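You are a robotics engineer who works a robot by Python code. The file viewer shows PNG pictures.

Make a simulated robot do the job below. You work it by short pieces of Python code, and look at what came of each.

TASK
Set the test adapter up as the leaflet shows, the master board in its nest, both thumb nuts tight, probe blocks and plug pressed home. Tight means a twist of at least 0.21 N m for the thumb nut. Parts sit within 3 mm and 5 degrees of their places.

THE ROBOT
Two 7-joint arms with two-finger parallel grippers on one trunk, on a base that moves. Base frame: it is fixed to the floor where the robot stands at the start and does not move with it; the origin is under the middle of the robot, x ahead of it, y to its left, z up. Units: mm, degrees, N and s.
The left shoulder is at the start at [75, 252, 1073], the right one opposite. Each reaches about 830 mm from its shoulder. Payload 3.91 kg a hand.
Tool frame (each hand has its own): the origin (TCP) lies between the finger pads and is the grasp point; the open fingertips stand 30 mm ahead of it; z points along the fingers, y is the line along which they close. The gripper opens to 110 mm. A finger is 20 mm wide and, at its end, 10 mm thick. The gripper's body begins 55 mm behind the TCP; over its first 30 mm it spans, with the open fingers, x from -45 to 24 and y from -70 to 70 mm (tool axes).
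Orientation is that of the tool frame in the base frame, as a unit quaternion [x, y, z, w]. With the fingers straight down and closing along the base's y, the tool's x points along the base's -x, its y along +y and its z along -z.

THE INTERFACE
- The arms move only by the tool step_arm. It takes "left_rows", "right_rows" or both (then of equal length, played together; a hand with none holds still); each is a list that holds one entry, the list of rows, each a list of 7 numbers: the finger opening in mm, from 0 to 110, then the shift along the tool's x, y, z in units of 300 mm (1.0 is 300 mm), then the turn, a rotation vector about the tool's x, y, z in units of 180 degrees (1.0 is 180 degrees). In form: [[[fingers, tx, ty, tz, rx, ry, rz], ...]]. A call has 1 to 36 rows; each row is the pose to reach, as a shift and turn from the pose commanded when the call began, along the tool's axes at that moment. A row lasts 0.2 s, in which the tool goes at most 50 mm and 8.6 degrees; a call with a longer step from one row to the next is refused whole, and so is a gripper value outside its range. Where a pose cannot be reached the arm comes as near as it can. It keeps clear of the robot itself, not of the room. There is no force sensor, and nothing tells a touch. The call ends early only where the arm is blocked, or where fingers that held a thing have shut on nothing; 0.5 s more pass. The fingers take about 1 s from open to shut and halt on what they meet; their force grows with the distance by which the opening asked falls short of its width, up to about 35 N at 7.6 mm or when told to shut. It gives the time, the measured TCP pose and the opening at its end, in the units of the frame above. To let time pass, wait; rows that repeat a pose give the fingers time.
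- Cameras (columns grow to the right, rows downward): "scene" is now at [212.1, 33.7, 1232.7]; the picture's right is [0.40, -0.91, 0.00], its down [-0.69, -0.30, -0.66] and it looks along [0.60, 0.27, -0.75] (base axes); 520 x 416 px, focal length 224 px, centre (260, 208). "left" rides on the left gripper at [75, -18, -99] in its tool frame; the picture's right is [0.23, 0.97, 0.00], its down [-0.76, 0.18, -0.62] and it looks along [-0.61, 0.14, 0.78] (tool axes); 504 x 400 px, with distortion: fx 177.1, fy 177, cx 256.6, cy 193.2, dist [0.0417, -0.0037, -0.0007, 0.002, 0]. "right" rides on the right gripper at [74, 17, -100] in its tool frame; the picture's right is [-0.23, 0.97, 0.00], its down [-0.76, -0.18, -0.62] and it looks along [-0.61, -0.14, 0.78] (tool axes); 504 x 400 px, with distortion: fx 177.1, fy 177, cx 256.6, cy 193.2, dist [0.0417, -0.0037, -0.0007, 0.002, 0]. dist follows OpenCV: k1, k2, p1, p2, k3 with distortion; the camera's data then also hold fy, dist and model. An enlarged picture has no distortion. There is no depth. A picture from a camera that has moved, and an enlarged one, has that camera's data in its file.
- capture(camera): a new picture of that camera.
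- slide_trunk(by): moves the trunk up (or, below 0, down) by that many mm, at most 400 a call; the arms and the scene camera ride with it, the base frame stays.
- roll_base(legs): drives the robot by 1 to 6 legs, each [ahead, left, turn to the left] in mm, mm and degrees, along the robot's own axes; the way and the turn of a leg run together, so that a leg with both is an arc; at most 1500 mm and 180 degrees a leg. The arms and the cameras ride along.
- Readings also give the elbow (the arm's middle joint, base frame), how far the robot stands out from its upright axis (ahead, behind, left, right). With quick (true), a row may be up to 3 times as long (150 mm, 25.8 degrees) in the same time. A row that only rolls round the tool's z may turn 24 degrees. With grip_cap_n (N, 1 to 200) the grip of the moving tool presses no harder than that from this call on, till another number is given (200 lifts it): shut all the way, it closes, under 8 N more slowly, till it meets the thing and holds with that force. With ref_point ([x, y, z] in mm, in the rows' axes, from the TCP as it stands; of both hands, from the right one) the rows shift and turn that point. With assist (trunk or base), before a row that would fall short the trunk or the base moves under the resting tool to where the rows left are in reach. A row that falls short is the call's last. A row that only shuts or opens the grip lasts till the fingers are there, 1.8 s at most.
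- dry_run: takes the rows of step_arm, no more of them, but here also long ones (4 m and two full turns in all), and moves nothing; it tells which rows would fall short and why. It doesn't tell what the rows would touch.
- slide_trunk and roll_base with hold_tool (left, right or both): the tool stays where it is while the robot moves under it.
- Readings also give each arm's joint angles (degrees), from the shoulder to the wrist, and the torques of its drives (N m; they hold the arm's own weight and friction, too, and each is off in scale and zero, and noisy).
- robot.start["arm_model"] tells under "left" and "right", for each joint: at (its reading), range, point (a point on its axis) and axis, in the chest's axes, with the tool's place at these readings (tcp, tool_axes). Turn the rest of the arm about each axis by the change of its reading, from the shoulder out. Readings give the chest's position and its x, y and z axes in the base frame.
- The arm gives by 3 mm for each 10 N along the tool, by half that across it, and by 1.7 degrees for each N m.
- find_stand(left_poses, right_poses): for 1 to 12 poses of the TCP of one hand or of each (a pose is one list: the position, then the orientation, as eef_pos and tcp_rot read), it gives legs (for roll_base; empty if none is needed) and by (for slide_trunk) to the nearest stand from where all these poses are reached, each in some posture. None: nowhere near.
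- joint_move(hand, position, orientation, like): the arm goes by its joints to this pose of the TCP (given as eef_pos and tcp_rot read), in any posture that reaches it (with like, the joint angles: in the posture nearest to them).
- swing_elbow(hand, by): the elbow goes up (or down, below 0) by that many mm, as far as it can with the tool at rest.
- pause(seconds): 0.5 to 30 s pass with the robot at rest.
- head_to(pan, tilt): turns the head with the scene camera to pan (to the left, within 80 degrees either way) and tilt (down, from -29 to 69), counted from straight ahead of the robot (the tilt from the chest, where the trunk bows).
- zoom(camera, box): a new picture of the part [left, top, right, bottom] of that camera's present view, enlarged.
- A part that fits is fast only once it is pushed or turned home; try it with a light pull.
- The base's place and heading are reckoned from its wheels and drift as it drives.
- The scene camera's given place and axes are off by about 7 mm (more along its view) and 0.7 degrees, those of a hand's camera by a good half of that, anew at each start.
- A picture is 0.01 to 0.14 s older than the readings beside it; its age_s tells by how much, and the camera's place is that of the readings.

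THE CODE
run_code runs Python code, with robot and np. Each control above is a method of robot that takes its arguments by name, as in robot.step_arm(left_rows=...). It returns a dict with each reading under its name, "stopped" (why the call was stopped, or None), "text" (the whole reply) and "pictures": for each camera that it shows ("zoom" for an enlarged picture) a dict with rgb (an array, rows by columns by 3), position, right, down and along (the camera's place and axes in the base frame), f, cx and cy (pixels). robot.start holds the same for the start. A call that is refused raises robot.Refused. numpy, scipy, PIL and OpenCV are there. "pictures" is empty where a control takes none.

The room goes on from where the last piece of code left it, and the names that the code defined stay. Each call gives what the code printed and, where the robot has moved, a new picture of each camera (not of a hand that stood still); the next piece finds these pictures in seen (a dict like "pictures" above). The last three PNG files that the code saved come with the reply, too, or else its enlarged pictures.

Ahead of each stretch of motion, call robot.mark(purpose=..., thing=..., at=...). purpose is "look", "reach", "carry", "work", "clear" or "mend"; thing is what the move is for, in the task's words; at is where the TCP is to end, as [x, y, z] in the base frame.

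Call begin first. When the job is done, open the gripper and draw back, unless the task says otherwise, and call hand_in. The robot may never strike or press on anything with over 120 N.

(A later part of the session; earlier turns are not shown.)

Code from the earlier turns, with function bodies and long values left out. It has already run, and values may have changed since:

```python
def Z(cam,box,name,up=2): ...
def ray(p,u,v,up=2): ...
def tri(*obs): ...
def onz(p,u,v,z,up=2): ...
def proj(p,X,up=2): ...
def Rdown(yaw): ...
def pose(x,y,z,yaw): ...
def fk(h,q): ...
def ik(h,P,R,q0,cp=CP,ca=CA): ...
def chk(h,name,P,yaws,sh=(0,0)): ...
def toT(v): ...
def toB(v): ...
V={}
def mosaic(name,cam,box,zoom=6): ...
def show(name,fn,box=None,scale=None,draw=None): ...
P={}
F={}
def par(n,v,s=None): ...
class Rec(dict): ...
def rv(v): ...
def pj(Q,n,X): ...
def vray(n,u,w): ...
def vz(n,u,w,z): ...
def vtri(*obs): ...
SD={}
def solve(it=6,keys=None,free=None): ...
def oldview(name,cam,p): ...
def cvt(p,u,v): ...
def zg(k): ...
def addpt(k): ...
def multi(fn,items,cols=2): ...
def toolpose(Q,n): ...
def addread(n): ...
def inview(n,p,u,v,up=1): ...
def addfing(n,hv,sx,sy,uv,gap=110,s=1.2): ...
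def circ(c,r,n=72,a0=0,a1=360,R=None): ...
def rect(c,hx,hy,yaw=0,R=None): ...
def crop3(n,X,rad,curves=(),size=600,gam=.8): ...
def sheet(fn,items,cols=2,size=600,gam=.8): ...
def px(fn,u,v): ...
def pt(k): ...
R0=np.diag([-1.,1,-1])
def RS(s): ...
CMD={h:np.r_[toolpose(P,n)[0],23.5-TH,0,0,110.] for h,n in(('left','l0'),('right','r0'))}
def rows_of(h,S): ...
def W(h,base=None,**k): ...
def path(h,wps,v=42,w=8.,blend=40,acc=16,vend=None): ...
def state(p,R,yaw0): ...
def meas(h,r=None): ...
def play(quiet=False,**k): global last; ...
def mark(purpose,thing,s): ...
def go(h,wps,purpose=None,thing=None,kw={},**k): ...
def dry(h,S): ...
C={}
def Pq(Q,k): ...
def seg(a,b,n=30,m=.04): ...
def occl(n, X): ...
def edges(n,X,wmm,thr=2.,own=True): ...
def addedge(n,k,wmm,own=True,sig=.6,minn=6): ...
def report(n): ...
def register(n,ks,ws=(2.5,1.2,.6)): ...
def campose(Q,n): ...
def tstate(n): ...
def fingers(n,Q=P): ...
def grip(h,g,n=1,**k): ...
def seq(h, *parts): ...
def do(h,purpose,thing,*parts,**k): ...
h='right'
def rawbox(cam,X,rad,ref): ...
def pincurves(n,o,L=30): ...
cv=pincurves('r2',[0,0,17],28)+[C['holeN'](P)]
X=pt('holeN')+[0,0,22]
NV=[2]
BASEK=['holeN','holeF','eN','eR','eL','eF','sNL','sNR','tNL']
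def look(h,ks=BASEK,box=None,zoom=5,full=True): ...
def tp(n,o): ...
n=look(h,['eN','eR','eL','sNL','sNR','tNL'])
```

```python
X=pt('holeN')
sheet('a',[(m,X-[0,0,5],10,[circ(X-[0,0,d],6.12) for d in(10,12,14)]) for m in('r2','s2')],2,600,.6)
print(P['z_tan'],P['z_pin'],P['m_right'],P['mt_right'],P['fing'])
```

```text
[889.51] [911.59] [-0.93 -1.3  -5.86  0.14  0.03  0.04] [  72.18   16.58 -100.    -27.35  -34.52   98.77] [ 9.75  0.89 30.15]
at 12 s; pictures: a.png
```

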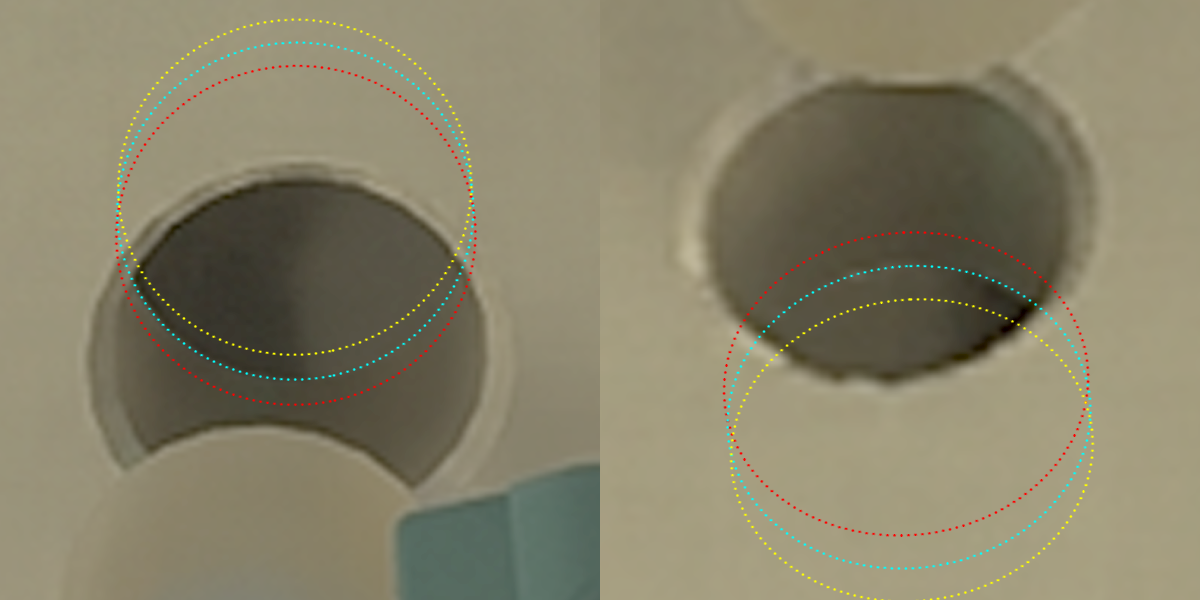

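```python
do(h,'clear','first locating pin',26)
do(h,'reach','second locating pin',([dict(z=975),dict(p=[461.2,-224.8,975]),dict(z=928.3)],dict(blend=22,acc=10)),0)
do(h,'carry','second locating pin',([dict(z=985),dict(p=[505,-135,1020]),dict(p=[589.5,1.4,1020]),dict(z=940)],dict(blend=35,acc=10)))
n=look(h,['eN','eR','eL','eF','sNL','sNR']);print(tp(n,[0,0,47])-pt('holeF'))
sheet('a',[(n,pt('holeF')+[0,0,10],24,pincurves(n,[0,0,17],30)+[C['holeF'](P)])],1,700,.7);show(n,'b',None,.6)
```

```text
right t 13.0 cmd [463.4   1.7 922.7   0.    0.    0.   26. ] 
   cam-cmd [-1.35 -0.11 -1.03 -0.21  0.17 -0.1 ] read-cmd [-0.89  1.17 -0.3  -0.26  0.11 -0.02] gap 25.5 
   q [128.8, 14.2, -91.8, 98.8, -83.1, 88.8, -95.0] tau [13.93, 1.42, 7.35, 0.69, -0.07, -0.1, 0.1]
right t 16.2 cmd [ 461.2 -224.8  928.3    0.     0.     0.     0. ] 
   cam-cmd [-0.6  -0.53 -0.02 -0.18  0.13 -0.01] read-cmd [ 0.01 -0.19 -0.4  -0.26  0.11 -0.02] gap 10.3 
   q [128.5, 51.7, -90.4, 116.6, -83.8, 92.4, -114.4] tau [11.3, -0.1, 6.95, 0.46, -0.16, 0.12, 0.15]
right t 19.5 cmd [589.5   1.4 940.    0.    0.    0.    0. ] 
   cam-cmd [ 0.73  0.94  0.47 -0.22  0.16 -0.09] read-cmd [ 0.05  1.1   0.7  -0.26  0.11 -0.02] gap 10.3 
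   q [128.8, 4.8, -91.4, 63.9, -83.2, 92.3, -120.2] tau [17.31, 1.31, 6.43, 0.29, -0.07, -0.01, 0.08]
r5 noise [-0.36  0.31 -0.3   0.02 -0.01  0.02] eR:36/0.0 eL:38/0.0 eF:41/0.0
r5 true [589.82   2.61 940.3   -0.23   0.17  -0.08] true-cmd [ 0.32  1.21  0.3  -0.23  0.17 -0.08]
[0.47 2.67 3.67]
b r5 box [0, 0, 1834, 1131] scale 0.6
at 19 s; pictures: scene, right, a.png, b.png
```

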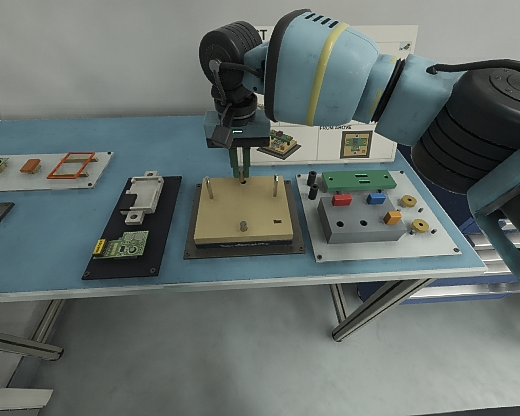

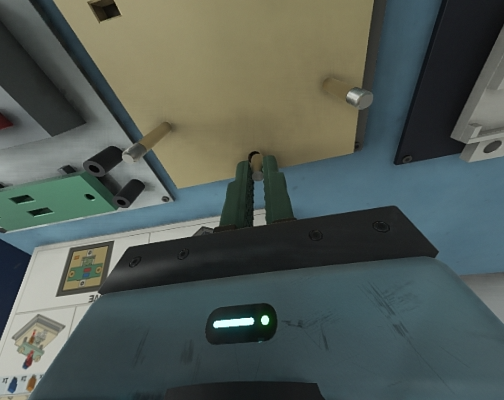

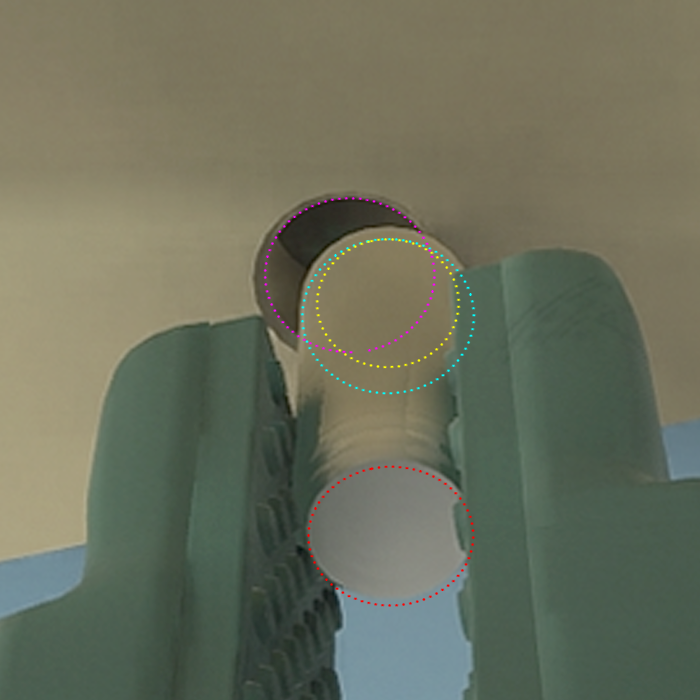

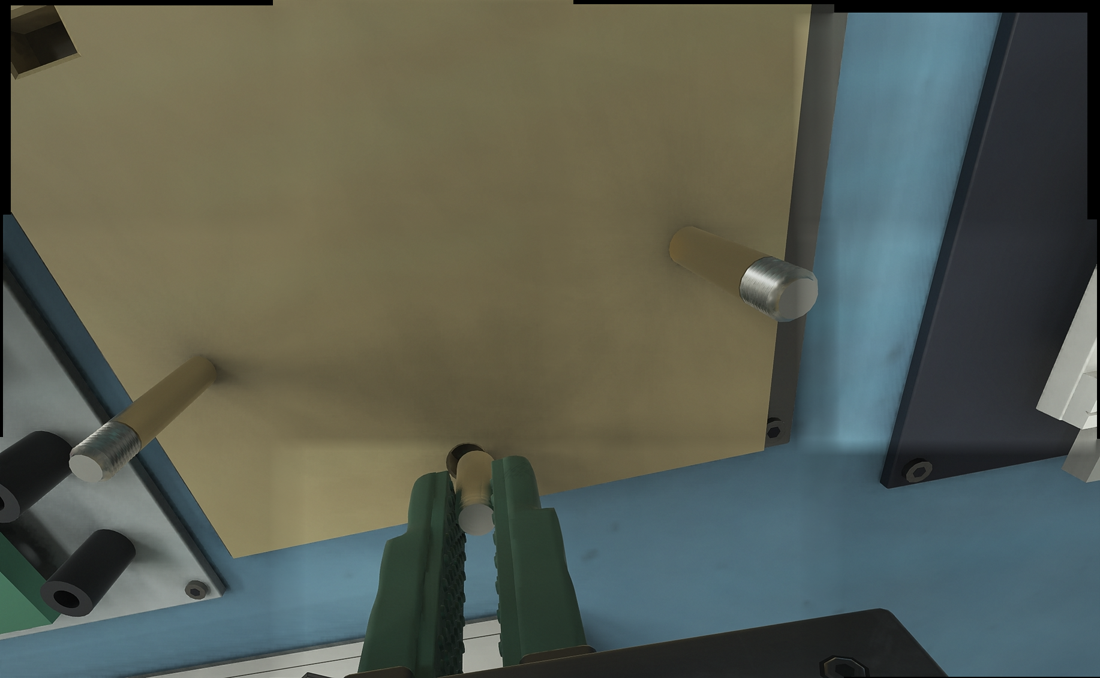

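```python
par('r_post',[3,4],[.3,.2])
for k in('postL','postR'):
    C[k]=lambda Q,k=k:circ(Pq(Q,k),Q['r_post'][0],36,0,350)
for k in('postL','postR','sFL','kFR','tFL','sp2'): addedge('r5',k,.6)
solve(3);report('r5');print(tp('r5',[0,0,47])-pt('holeF'),pt('postL'),pt('postR'),P['r_post'])
sheet('b',[('r5',pt(k)-[0,0,5],12,[C[k](P),circ(pt(k)-[0,0,2],4),circ(pt(k)-[0,0,13],4)]) for k in('postL','postR')],2,600)
do(h,'work','second locating pin',([dict(d=[-.15,-2.4,-1.5]),dict(d=[0,0,-15.8])],dict(acc=2.5,v=4,blend=1)))
n=look(h,['eR','eL','eF','sFL','kFR','tFL','postL','postR','sp2']);print(tp(n,[0,0,47])-pt('holeF'))
sheet('a',[(n,pt('holeF')+[0,0,10],24,pincurves(n,[0,0,17],30)[:1]+[C['holeF'](P)])],1,700,.7)
```

```text
r5 noise [-0.31  0.3  -0.26 -0.01  0.02  0.01] eR:36/0.0 eL:38/0.1 eF:41/0.1 postL:35/0.3 postR:36/0.4 sFL:24/0.3 kFR:24/0.3 tFL:24/0.2 sp2:36/0.2
[0.43 2.69 3.58] [544.45  66.34 947.79] [544.1  -65.85 947.79] [2.98 4.  ]
right t 21.0 cmd [589.35  -1.   922.7    0.     0.     0.     0.  ] 
   cam-cmd [ 1.36  1.38  1.27 -0.1   0.43 -0.11] read-cmd [ 0.78  0.53  0.4  -0.26  0.45 -0.09] gap 10.3 
   q [127.4, 5.7, -91.9, 65.2, -84.1, 90.8, -120.0] tau [14.59, 2.44, 4.74, 0.55, -0.43, 0.37, 0.16]
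r6 noise [-0.78 -0.52  0.15 -0.08 -0.01 -0.11] eR:32/0.1 eL:35/0.1 eF:33/0.0 sFL:17/0.2 kFR:24/0.3 tFL:24/0.2 postL:36/0.3 postR:36/0.2 sp2:36/0.2
r6 true [590.03  -0.41 924.02  -0.21   0.37  -0.1 ] true-cmd [ 0.68  0.59  1.32 -0.21  0.37 -0.1 ]
[  0.62  -0.21 -12.46]
at 21 s; pictures: scene, right, b.png, a.png
```

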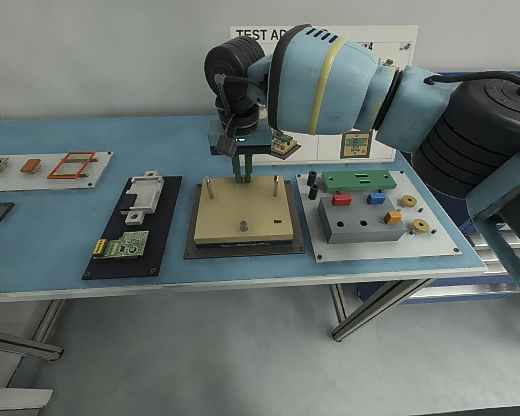

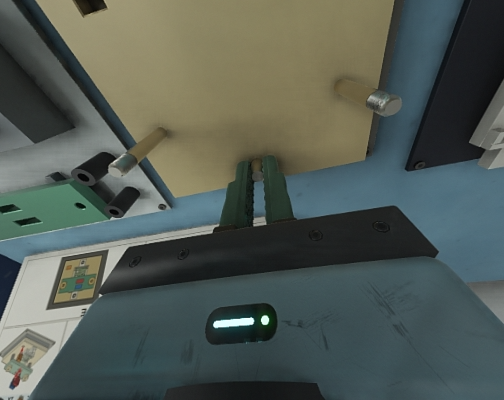

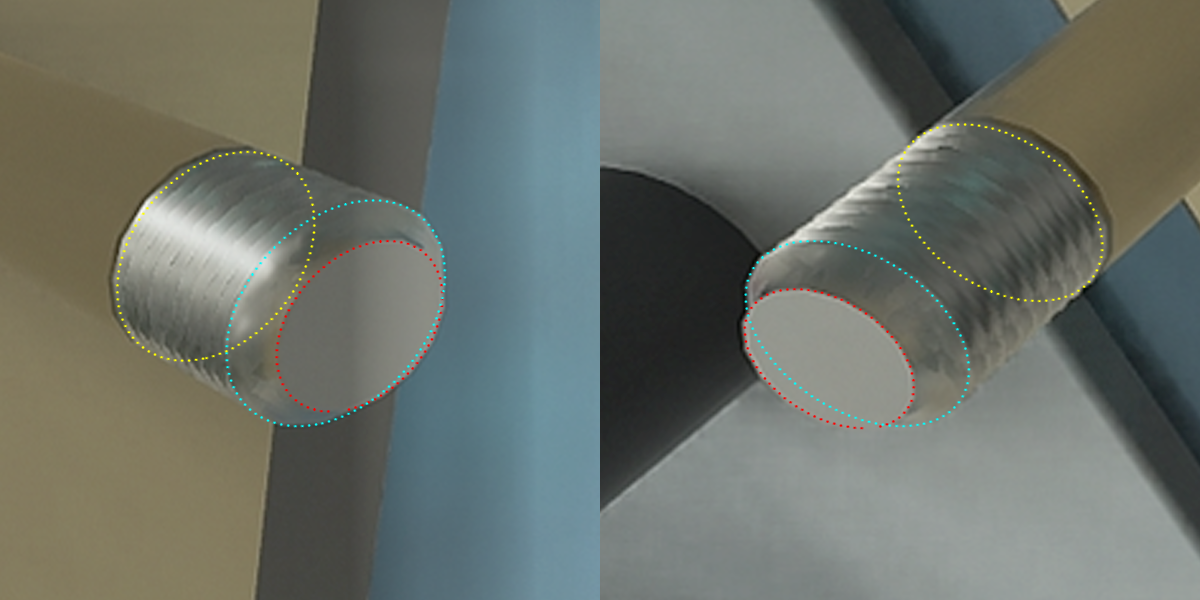

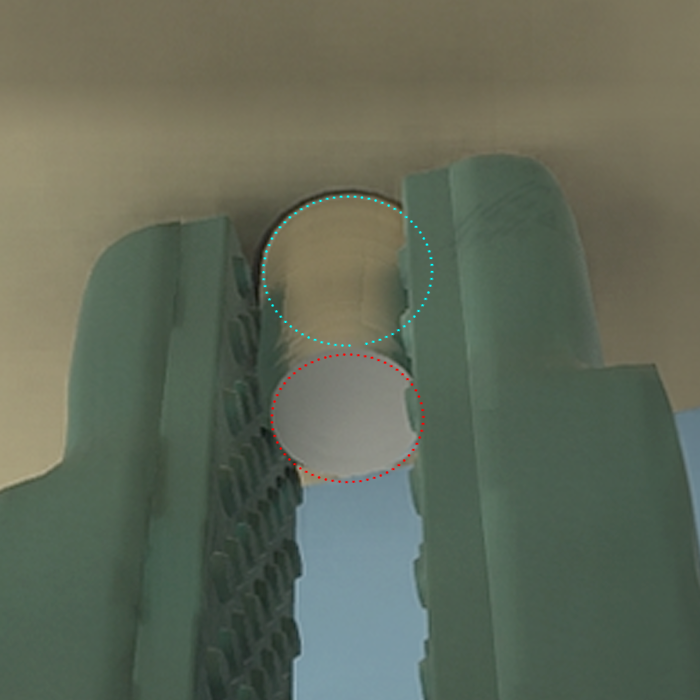

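```python
X=np.array([577,220,877.])
sheet('a',[('s0',X,68),('r0',X,85)],2,800,.7)
X=np.array([455,226,872.])
sheet('b',[('s0',X,60),('r0',X,70)],2,800,.7)
```

```text
at 21 s; pictures: a.png, b.png
```

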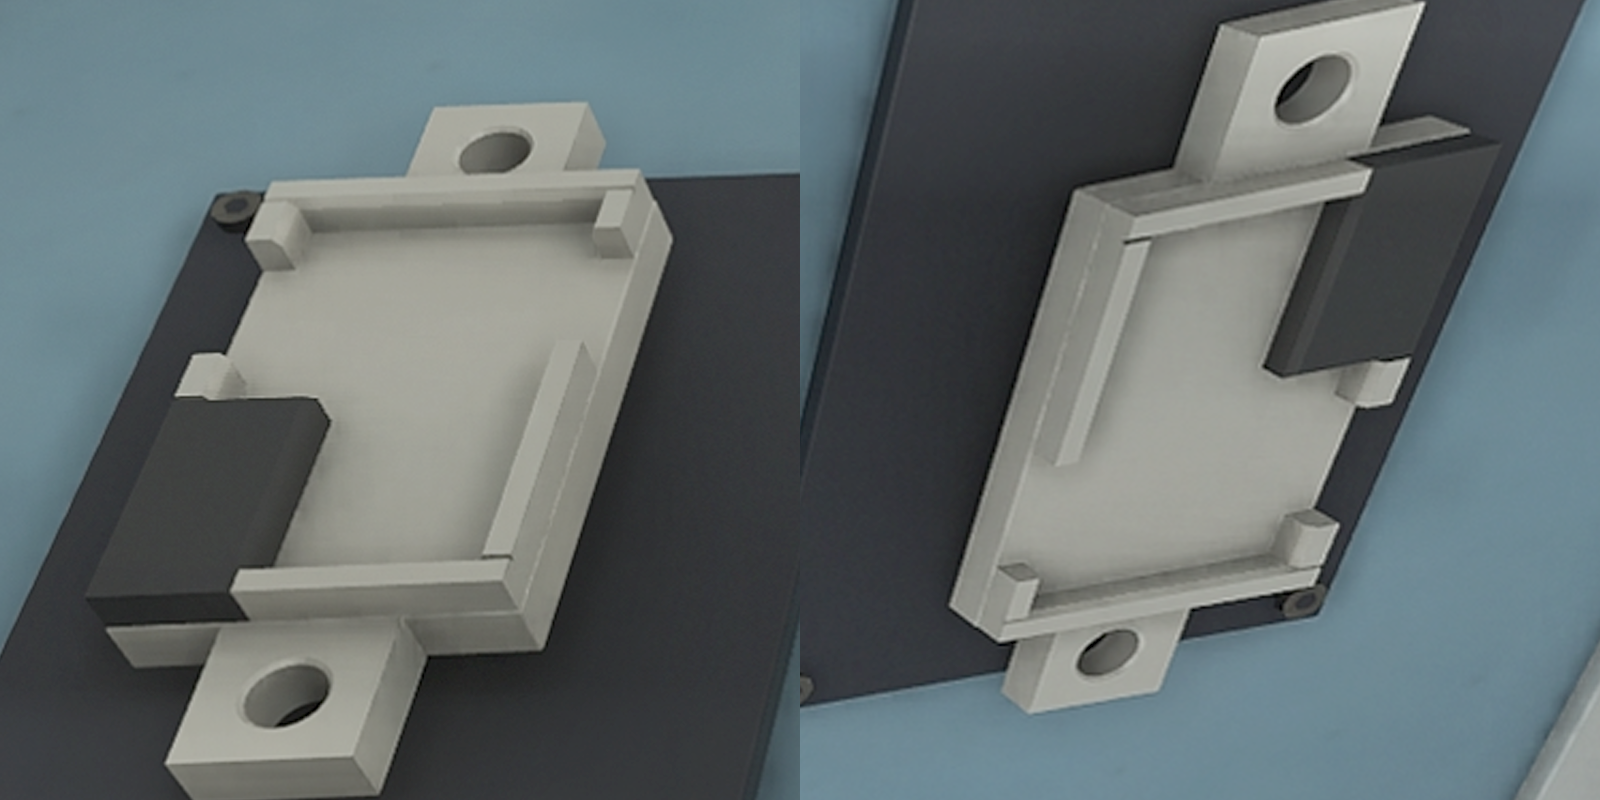

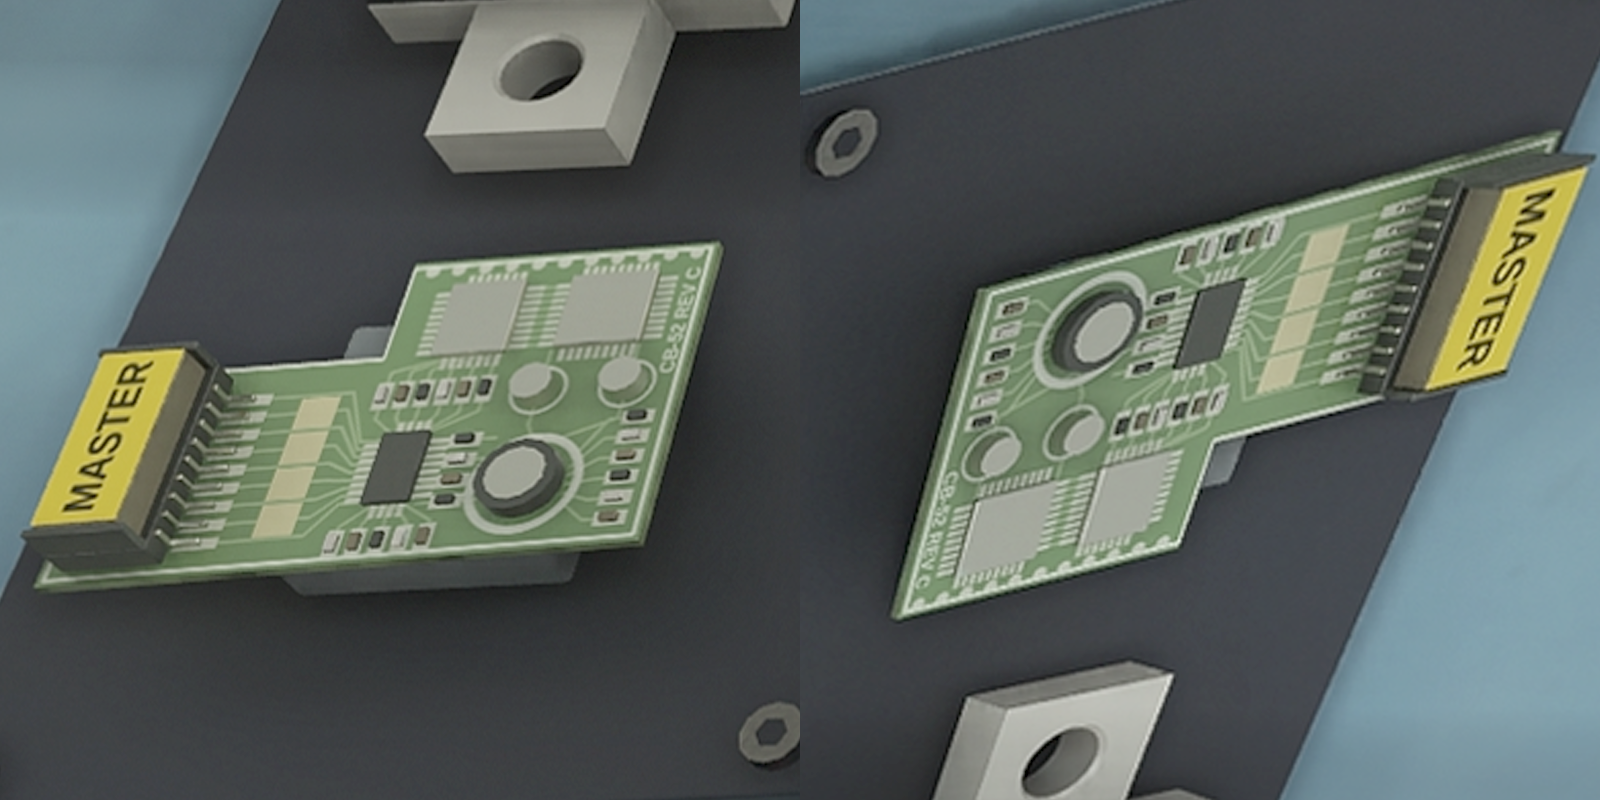

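```python
def T2(fn,a,b): return vtri(px(fn,*a),px(fn,*b))
for k,a,b in [('ear top NR',(362,757),(1259,37)),('ear bot NR',(381,795),(1221,25)),('ear top NL',(165,763),(1425,1)),('ear top FR',(587,102),(1031,713)),('ear top FL',(434,107),(1159,690)),
 ('floor bot NR',(543,650),(1074,189)),('floor top NR',(526,612),(1107,201)),('floor top NL',(105,627),(1470,130)),('floor bot NL',(134,667),(1429,117)),('floor bot FR',(672,238),(949,606)),
 ('wall top NR',(502,582),(1135,217)),('wall top FR',(641,170),(1001,642)),('wall top FL',(272,182),(1316,584)),('black NL',(86,599),(1499,145)),('black FL',(175,398),(1409,358)),('black FR',(304,397),(1298,374)),
 ('long wall end',(581,341),(1058,465)),('stub R',(618,226),(1017,578)),('stub L',(246,240),(1339,523)),('stub L2',(193,354),(1392,403))]:
    print(k,*T2('a',a,b))
for k,a,b in [('A',(641,541),(987,291)),('B',(720,242),(899,620)),('C',(415,264),(1179,548)),('notch',(383,359),(1217,441)),('con top NL',(23,532),(1596,156)),('con top FL',(104,348),(1503,378)),('label',(185,349),(1425,390)),('label2',(115,522),(1505,187)),('cap',(511,471),(1106,332)),('riser',(355,328),(1228,481)),('pad',(308,398),(1290,387))]:
    print(k,*T2('b',a,b))
print([pt(k) for k in('nestH','nestH2','bA','bB','bC','bD')])
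```

```text
ear top NR [499.9  204.68 878.73] [0.42, 0.42]
ear bot NR [500.87 206.35 867.33] [0.13, 0.13]
ear top NL [500.59 234.13 877.9 ] [0.15, 0.15]
ear top FR [652.32 205.96 878.07] [0.14, 0.14]
ear top FL [652.58 233.96 877.75] [0.06, 0.06]
floor bot NR [528.18 187.75 867.81] [0.11, 0.11]
floor top NR [526.49 185.96 879.51] [0.01, 0.01]
floor top NL [528.35 252.24 877.86] [0.22, 0.22]
floor bot NL [528.89 252.92 867.19] [0.06, 0.06]
floor bot FR [624.89 187.55 867.98] [0.15, 0.15]
wall top NR [528.59 188.39 884.58] [0.0, 0.0]
wall top FR [624.39 187.72 885.49] [0.35, 0.35]
wall top FL [623.99 251.68 885.9 ] [0.08, 0.08]
black NL [529.71 253.23 883.52] [0.06, 0.06]
black FL [572.38 252.65 884.38] [0.06, 0.06]
black FR [570.45 230.7  885.38] [0.03, 0.03]
long wall end [580.99 187.96 885.65] [0.08, 0.08]
stub R [607.92 187.11 886.34] [0.52, 0.52]
stub L [609.44 251.86 885.33] [0.13, 0.13]
stub L2 [581.86 252.36 885.15] [0.06, 0.06]
A [429.33 183.78 871.8 ] [0.3, 0.3]
B [481.46 185.61 871.97] [0.16, 0.16]
C [479.89 231.76 871.87] [0.02, 0.02]
notch [462.43 230.85 872.29] [0.16, 0.16]
con top NL [428.5  263.33 884.05] [0.09, 0.09]
con top FL [459.56 265.11 882.93] [0.01, 0.01]
label [458.56 252.99 883.1 ] [0.03, 0.03]
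label2 [429.98 251.96 883.14] [0.02, 0.02]
cap [439.57 203.38 875.42] [0.16, 0.16]
riser [471.69 240.34 866.98] [0.11, 0.11]
pad [456.22 239.9  872.16] [0.2, 0.2]
[array([513.44, 220.1 , 877.31]), array([639.66, 219.56, 877.31]), array([429.25, 183.5 , 871.38]), array([481.55, 185.66, 871.38]), array([479.84, 232.16, 871.38]), array([426.6 , 267.89, 871.38])]
at 21 s; pictures: none, as the robot has not moved
```

```python
do('right','clear','second locating pin',28,([dict(z=1020),dict(p=[555,-235,1030])],dict(blend=30,acc=12)))
h='left'
do(h,'reach','nest',([dict(p=[576.5,219.8,990],yaw=0,g=84,tx=.25),dict(z=928)],dict(blend=50,acc=12)))
LK=['holeN','eN','eL','eF','sNL','sFL','kNL','kNR','kFR','postL']
n=look('left',['eL','eF','sFL','kFR','postL'],box=[0,0,410,228]);show(n,'a',None,.6)
```

```text
right t 24.3 cmd [ 555. -235. 1030.    0.    0.    0.   28.] 
   cam-cmd [ 0.88  1.73  0.63 -0.11 -0.11 -0.1 ] read-cmd [ 1.11  1.06 -1.1  -0.26 -0.14 -0.09] gap 28.7 
   q [136.9, 40.6, -87.4, 88.6, -78.6, 102.7, -129.8] tau [14.0, -1.29, 6.88, -0.18, -0.11, 0.07, 0.2]
left t 27.2 cmd [576.5  219.8  928.     0.     0.25   0.    84.  ] 
   cam-cmd [-1.27 -2.25  0.9   0.16 -0.44  0.04] read-cmd [-0.66 -2.72  1.1   0.22 -0.16 -0.14] gap 83.9 
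   q [132.2, 36.9, -98.3, 87.1, -81.4, 88.6, -130.7] tau [18.28, 0.61, 10.19, -0.49, 0.16, -0.04, -0.1]
l7 noise [ 0.06 -0.08 -0.36  0.05  0.03 -0.06] eL:35/0.1 eF:23/0.2 kFR:24/0.2
l7 true [575.32 217.3  928.74   0.17  -0.02  -0.  ] true-cmd [-1.18 -2.5   0.74  0.17 -0.27 -0.  ]
a l7 box [0, 0, 2022, 1130] scale 0.6
at 27 s; pictures: scene, right, left, a.png
```

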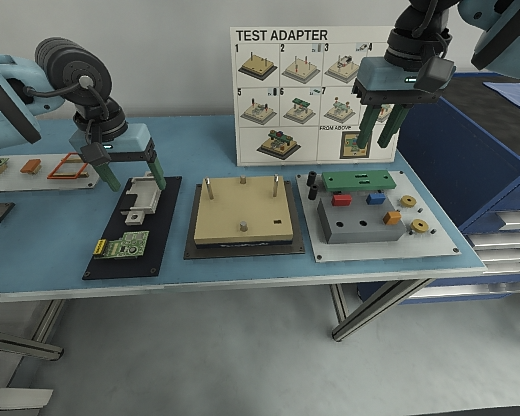

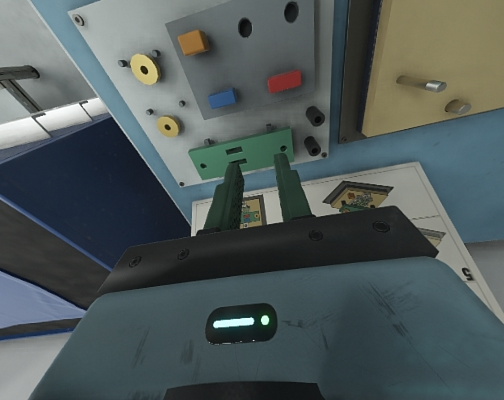

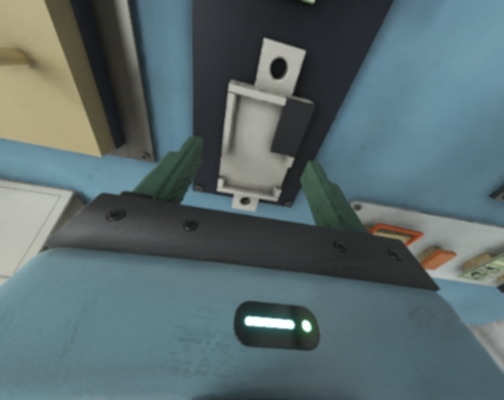

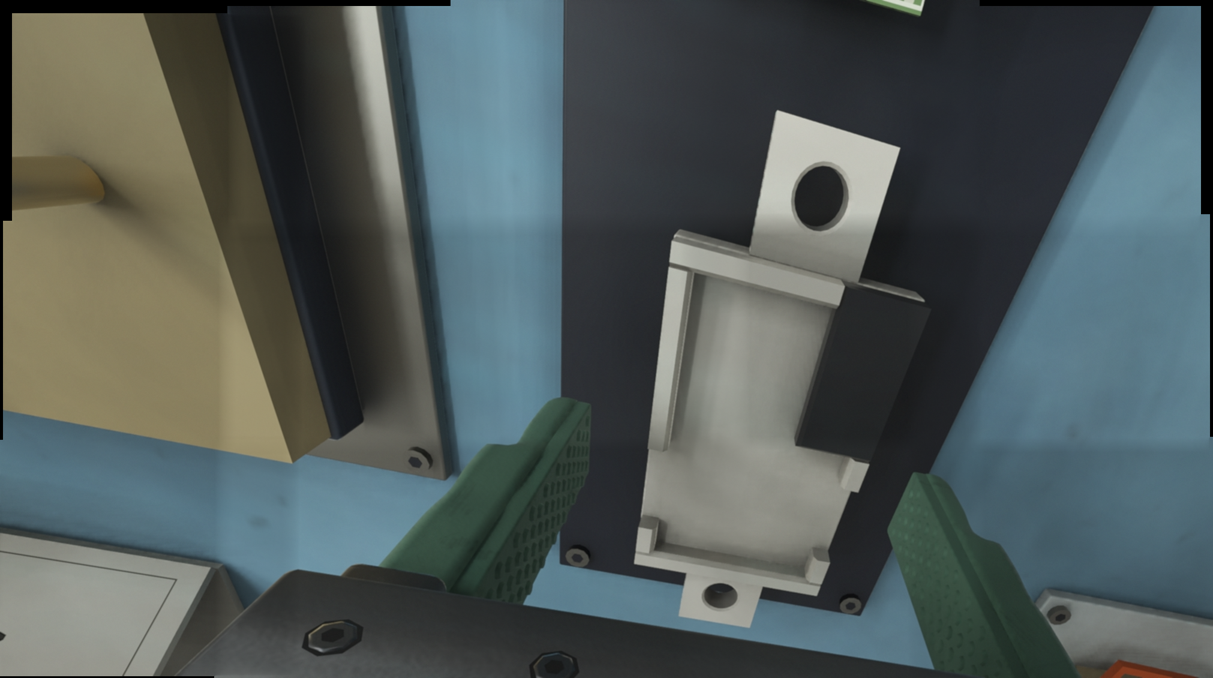

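```python
def place(s,X): return np.array(X,float)@(rv([s[4],s[5],0])@rv([0,0,s[3]])).T+s[:3]
par('g_nest',[76,14,6.4,.8,32.5,48],[1,.5,.4,.3,.7,.7])
def nestcurves(tag,posef):
    ks=[]
    for sx in(1,-1):
        d={'end':lambda g,sx=sx:seg([sx*g[0],-g[1],0],[sx*g[0],g[1],0],16),
           'sa':lambda g,sx=sx:seg([sx*g[0],g[1],0],[sx*58,g[1],0],12),'sb':lambda g,sx=sx:seg([sx*g[0],-g[1],0],[sx*58,-g[1],0],12),
           'hole':lambda g,sx=sx:circ([sx*63,0,-g[3]],g[2],36,0,350),
           'gap':lambda g,sx=sx:seg([-28,sx*g[4],0],[-12,sx*g[4],0],12),
           'wall':lambda g,sx=sx:seg([sx*g[5],-8,8],[sx*g[5],31,8],16)}
        for k,f in d.items():
            kk=tag+k+'+-'[sx<0];C[kk]=lambda Q,f=f:place(posef(Q),f(Q['g_nest']));ks.append(kk)
    return ks
par('nest0',[576.5,219.85,877.4,179.75,0,0],[2,2,2,1,.05,.05])
NK=nestcurves('n0',lambda Q:Q['nest0'])
for w in(1.,.5):
    for m in('l7','s0','r0'):
        for k in NK: addedge(m,k,w,sig=.9 if m[0]=='l' else .6)
    addedge('l7','sFL',w,own=False);solve(3)
report('l7');print(P['nest0'],P['g_nest'],tstate('l7'),tstate('l7')-CMD['left'][:6])
sheet('a',[('l7',P['nest0'][:3]-[15,0,0],88,[C[k](P) for k in NK]+fingers('l7'))],1,1000)
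nr=look('right',['eR','eF','sFR','tFL','tFR','tNR','postR','sp1','sp2','nut1','nut2'],box=[60,0,480,200],zoom=6);show(nr,'b',None,.55)
```

```text
l7 noise [ 0.01 -0.09 -0.13  0.06  0.01 -0.06] eL:35/0.1 eF:23/0.1 kFR:24/0.2 n0end+:16/0.0 n0sa+:12/0.5 n0sb+:12/0.2 n0hole+:36/0.2 n0gap+:12/0.1 n0wall+:16/0.1 n0hole-:21/0.2 n0gap-:12/0.0 n0wall-:15/0.3 sFL:24/0.2
[576.9  220.25 877.35 179.79  -0.    -0.02] [76.03 14.15  6.26  0.6  32.54 48.17] [575.38 217.47 928.79   0.11  -0.04   0.01] [-1.12 -2.33  0.79  0.11 -0.29  0.01]
r8 noise [-0.7  -0.84 -0.77  0.02 -0.02 -0.06] eR:48/0.2 eF:44/0.2 sFR:24/0.2 tFL:24/0.2 tFR:24/0.2 tNR:24/0.3 postR:35/0.3 sp1:36/0.2 sp2:36/0.2 nut1:36/0.3 nut2:36/0.2
r8 true [ 555.32 -234.1  1029.96   -0.21   -0.14   -0.1 ] true-cmd [ 0.32  0.9  -0.04 -0.21 -0.14 -0.1 ]
b r8 box [0, 0, 2483, 1187] scale 0.55
at 27 s; pictures: a.png, b.png
```

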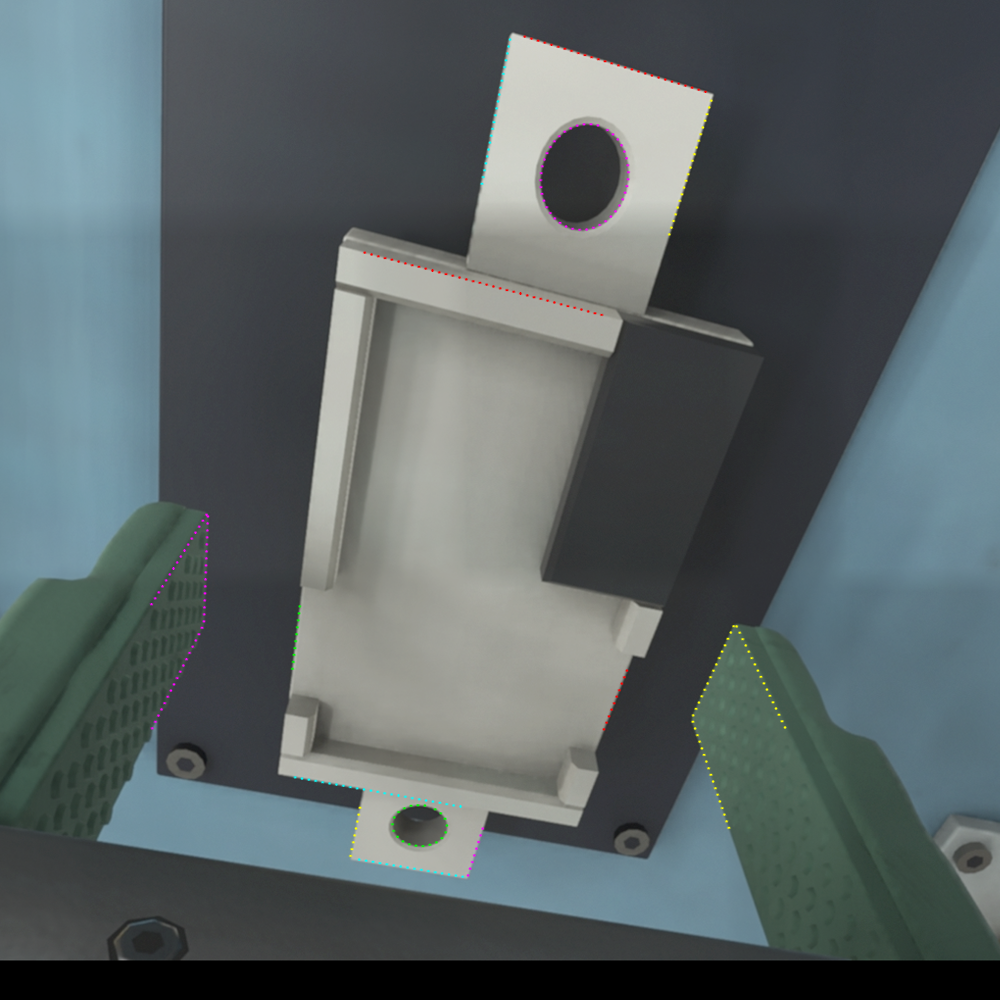

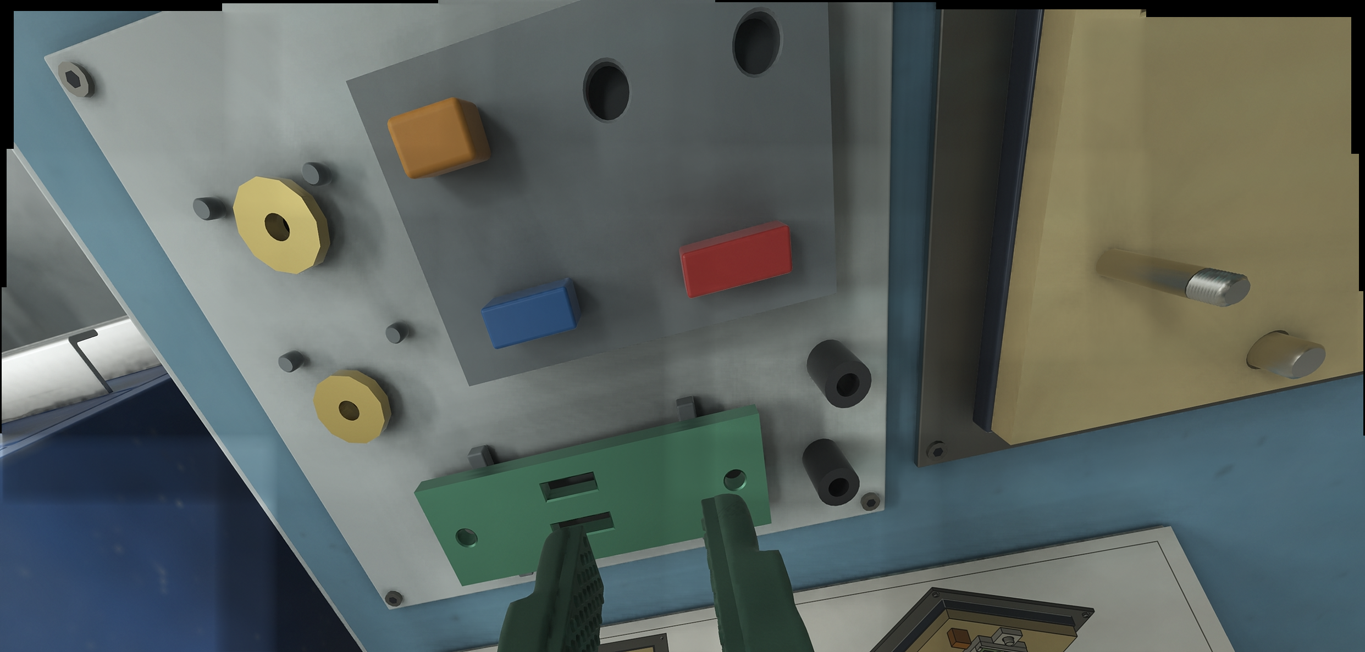

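```python
h='left'
CMD['left'][:3]+=[-.8,-1.8,.5]
do(h,'reach','nest',([dict(p=[577.1,220.5,899],yaw=-.3)],dict(acc=8)),50)
S=seq(h,([dict(z=950),dict(p=[568,180,1010],yaw=60),dict(p=[526.4,.3,1010],yaw=179.8),dict(z=944)],dict(blend=30,acc=12)))
print(len(S));dry(h,S)
mark('carry','nest',S[-1]);play(left=S)
n=look('left',['eL','eF','eN','eR','sNL','sNR','sFL','sFR','postL','postR','tNL'],box=[0,0,460,228]);show(n,'a',None,.55)
```

```text
left t 29.0 cmd [577.1  220.5  899.    -0.3    0.25   0.    50.  ] 
   cam-cmd [ 0.82  0.51 -0.38 -0.05 -0.33  0.05] read-cmd [ 1.61  1.01  1.   -0.07 -0.36  0.02] gap 64.3 
   q [129.3, 37.1, -99.0, 86.9, -83.4, 86.1, -131.7] tau [19.18, 0.78, 10.42, 0.11, 0.11, -0.02, -0.09]
29
left hand would fall short: row 27, 28, 29 (row 27: joint 7 at its end (1 is at the shoulder); short by 9.0 mm and 115.0 degrees; another posture of the arm reaches the last pose; with assist the robot looks for a place from which the rows are in reach)
left t 35.2 cmd [526.4    0.3  944.   179.8    0.25   0.    50.  ] 
   cam-cmd [ 0.16  0.76 -0.77  0.01 -0.09  0.05] read-cmd [ 1.03  2.6  -0.3   0.06 -0.09  0.2 ] gap 64.3 
   q [144.2, 7.3, -110.7, 81.8, -64.7, 77.2, 66.9] tau [18.62, 3.71, 9.2, -2.03, 0.06, -0.04, -0.09]
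l9 noise [ 1.59  0.76  0.59 -0.06  0.03  0.06] eL:39/0.0 eF:41/0.1 eR:33/0.0 sFR:24/0.4 postL:36/0.4 postR:36/0.4
l9 true [527.67   1.61 943.76 179.85   0.14   0.1 ] true-cmd [ 1.27  1.31 -0.24  0.05 -0.11  0.1 ]
a l9 box [0, 0, 2264, 1134] scale 0.55
at 35 s; pictures: scene, left, a.png
```

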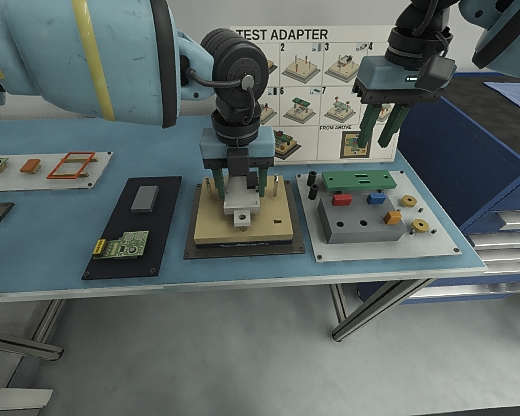

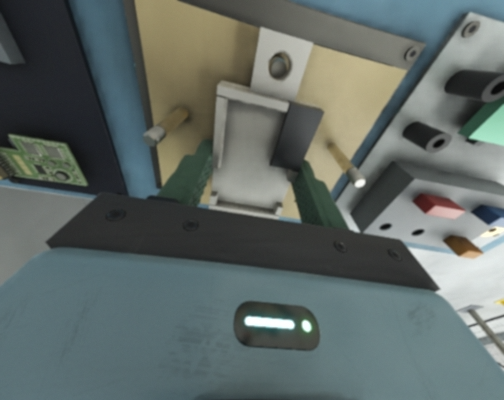

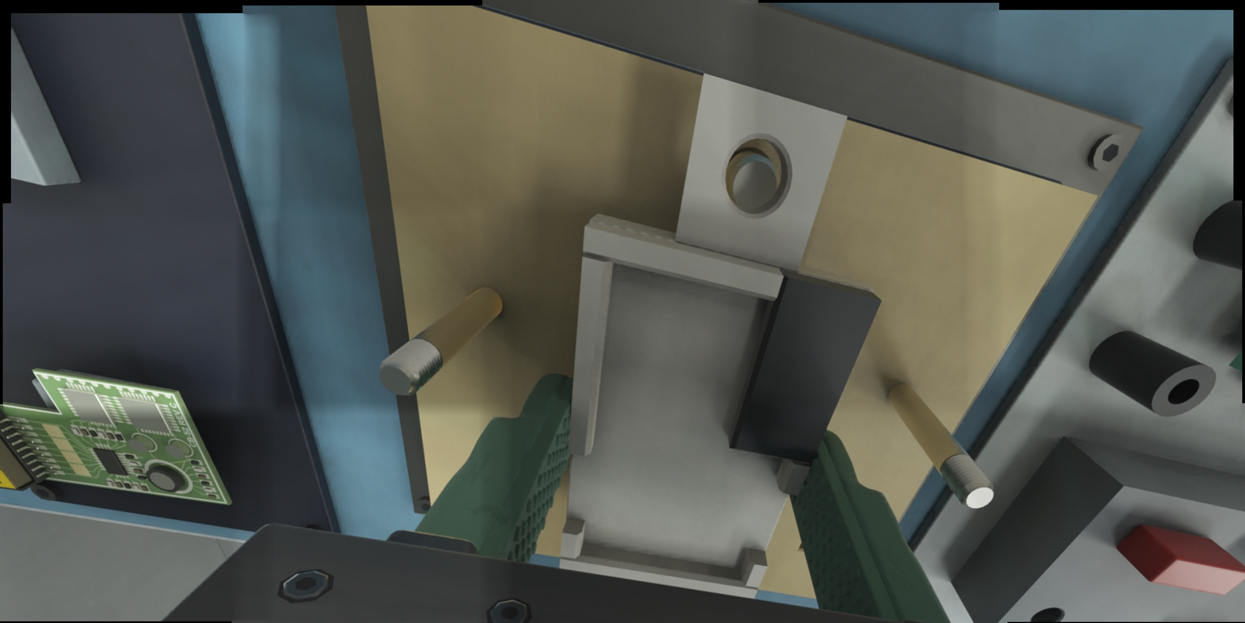

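```python
ns=look('scene',['eN','eR','eL','sNL','sNR','tNL','kNR','kFR','tFL'],box=[140,160,335,280],zoom=6)
def fitobj(pn,ks,views,ws=(1.5,.8,.5),extra=()):
    for w in ws:
        for m in views:
            for k in ks: addedge(m,k,w,sig=(.9 if m[0]=='l' else .6)*max(1,w/.5))
        solve(4,[k for k in F if k[0]=='e' and k[2] in ks],lambda m:m==pn or m in extra)
par('nest1',np.r_[tp('l9',[0,0,22]),0,0,0],[3,3,3,1,1,1]);K1=nestcurves('n1',lambda Q:Q['nest1'])
fitobj('nest1',K1,['l9',ns])
par('pinF',np.r_[P['p_holeF'],P['z_tan']+18],[.2,.2,.3]);C['pinF']=lambda Q:circ(Q['pinF'],5,36,0,350)
addedge('l9','sp1',.6);addedge('l9','sNL',.6,own=False)
solve(3);report('l9');report(ns)
print(P['nest1'],SD['nest1'],tstate('l9'))
for sx,k in((1,'holeF'),(-1,'holeN')): print(place(P['nest1'],[sx*63,0,-10])-pt(k))
sheet('a',[('l9',P['nest1'][:3]+[55,0,0],30,[C[k](P) for k in K1]+[C['pinF'](P)]),(ns,P['nest1'][:3]-[40,0,10],55,[C[k](P) for k in K1])],2,750)
```

```text
s10 noise [ 0.25 -0.06  0.04 -0.01  0.02 -0.01] eN:60/0.0 eR:60/0.0 eL:60/0.0 sNL:24/0.1 sNR:24/0.0 tNL:24/0.2 kNR:24/0.2 kFR:24/0.0 tFL:24/0.0
l9 noise [ 0.82  0.52  0.38 -0.03  0.04  0.02] eL:39/0.2 eF:41/0.1 eR:33/0.0 sFR:24/0.4 postL:36/0.3 postR:36/0.3 n1end+:16/0.2 n1sa+:12/0.1 n1sb+:12/0.2 n1hole+:36/0.2 n1gap+:9/0.7 n1wall+:16/0.2 n1gap-:11/0.2 sp1:36/0.2 sNL:21/0.4
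s10 noise [ 0.1  -0.24 -0.04  0.01  0.    0.  ] eN:60/0.1 eR:60/0.1 eL:60/0.1 sNL:24/0.1 sNR:24/0.0 tNL:24/0.2 kNR:24/0.2 kFR:24/0.2 tFL:24/0.1 n1gap+:12/0.2 n1end-:16/0.6 n1sa-:12/0.1 n1sb-:12/0.3 n1hole-:36/0.1 n1gap-:12/0.3 n1wall-:16/0.3
[528.79   1.65 921.89   0.14  -0.16   0.21] [0.2  0.17 0.53 0.06 0.28 0.11] [527.71   1.65 943.79 179.84   0.13   0.12]
[ 2.41  1.62 22.08]
[ 2.64  1.12 22.55]
at 35 s; pictures: a.png
```

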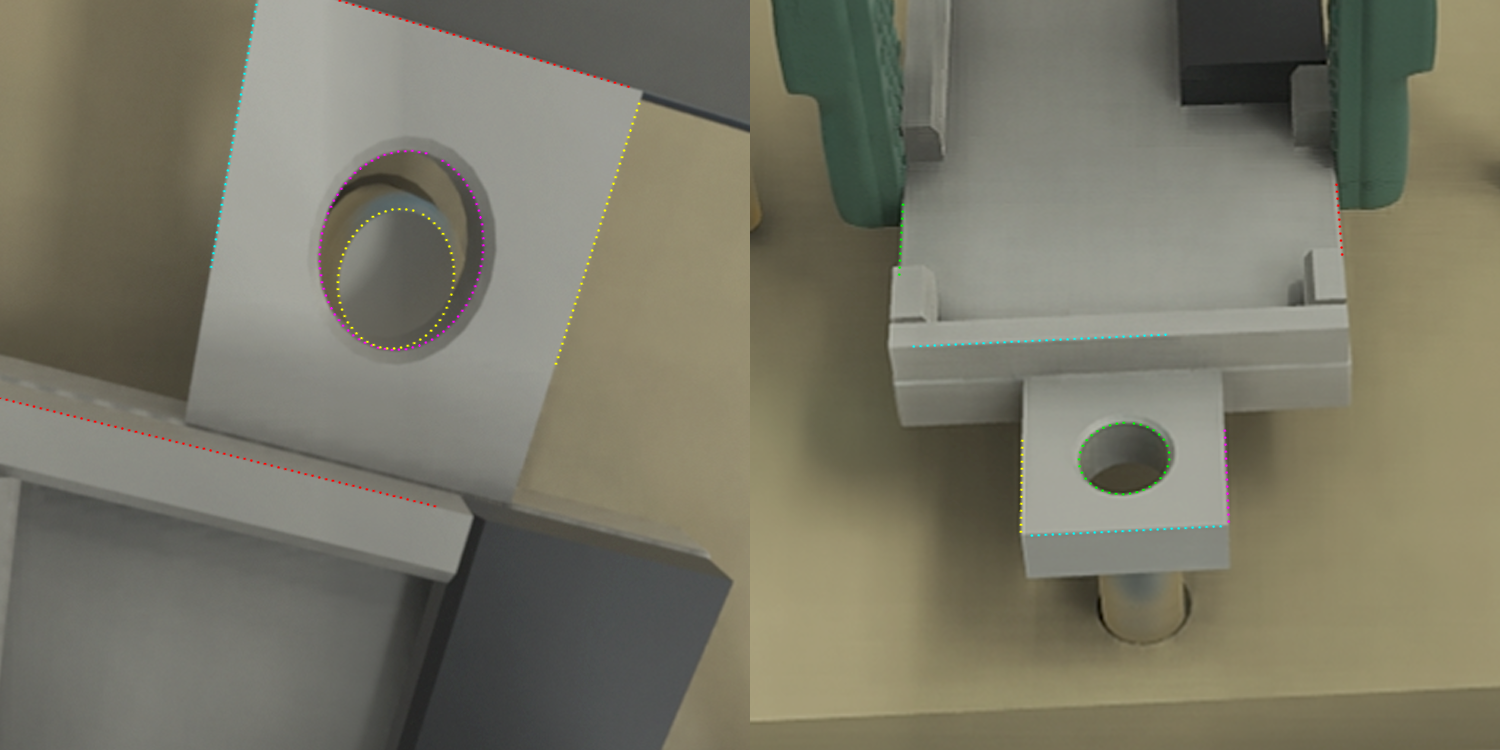

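```python
def relpose(n,s):
    p,R=toolpose(P,n);Ro=rv([s[4],s[5],0])@rv([0,0,s[3]]);return R.T@(s[:3]-p),R.T@Ro
def abspose(n,rel,yaw0=0):
    p,R=toolpose(P,n);return state(p+R@rel[0],R@rel[1]@R0,yaw0)
rel=relpose('l9',P['nest1'])
do(h,'carry','nest',([dict(d=[-2.3,-1.35,-3.2,-.23,0,-.15])],dict(acc=3)))
n=look('left',['eL','eF','eR','sFR','postL','postR','sp1'],box=[100,0,460,228])
par('nest2',abspose(n,relpose('l9',P['nest1'])),[.5,.5,.5,.2,.1,.1]);K2=nestcurves('n2',lambda Q:Q['nest2']);fitobj('nest2',K2,[n],ws=(.8,.5))
for sx,k in((1,'holeF'),(-1,'holeN')): print(place(P['nest2'],[sx*63,0,-10])-pt(k))
sheet('a',[(n,P['nest2'][:3]+[55,0,0],30,[C[k](P) for k in K2]+[C['pinF'](P)])],1,700)
```

```text
left t 36.0 cmd [524.1   -1.05 940.8  179.57   0.25  -0.15  50.  ] 
   cam-cmd [0.42 1.29 0.99 0.21 0.07 0.3 ] read-cmd [ 1.99  0.83  0.6   0.29 -0.09  0.35] gap 64.3 
   q [144.5, 6.8, -111.8, 82.1, -64.0, 76.1, 67.1] tau [18.95, 3.08, 9.18, -1.77, 0.11, -0.05, -0.04]
l11 noise [ 0.97 -0.43 -1.03 -0.18 -0.01  0.03] eL:41/0.1 eF:50/0.0 eR:33/0.2 sFR:24/0.5 postL:36/0.3 postR:36/0.3 sp1:36/0.1
l11 true [525.54  -0.46 940.93 179.82   0.15   0.15] true-cmd [ 1.44  0.59  0.13  0.25 -0.1   0.3 ]
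[ 0.21 -0.6  19.01]
[ 0.44 -1.15 19.33]
at 36 s; pictures: scene, left, a.png
```

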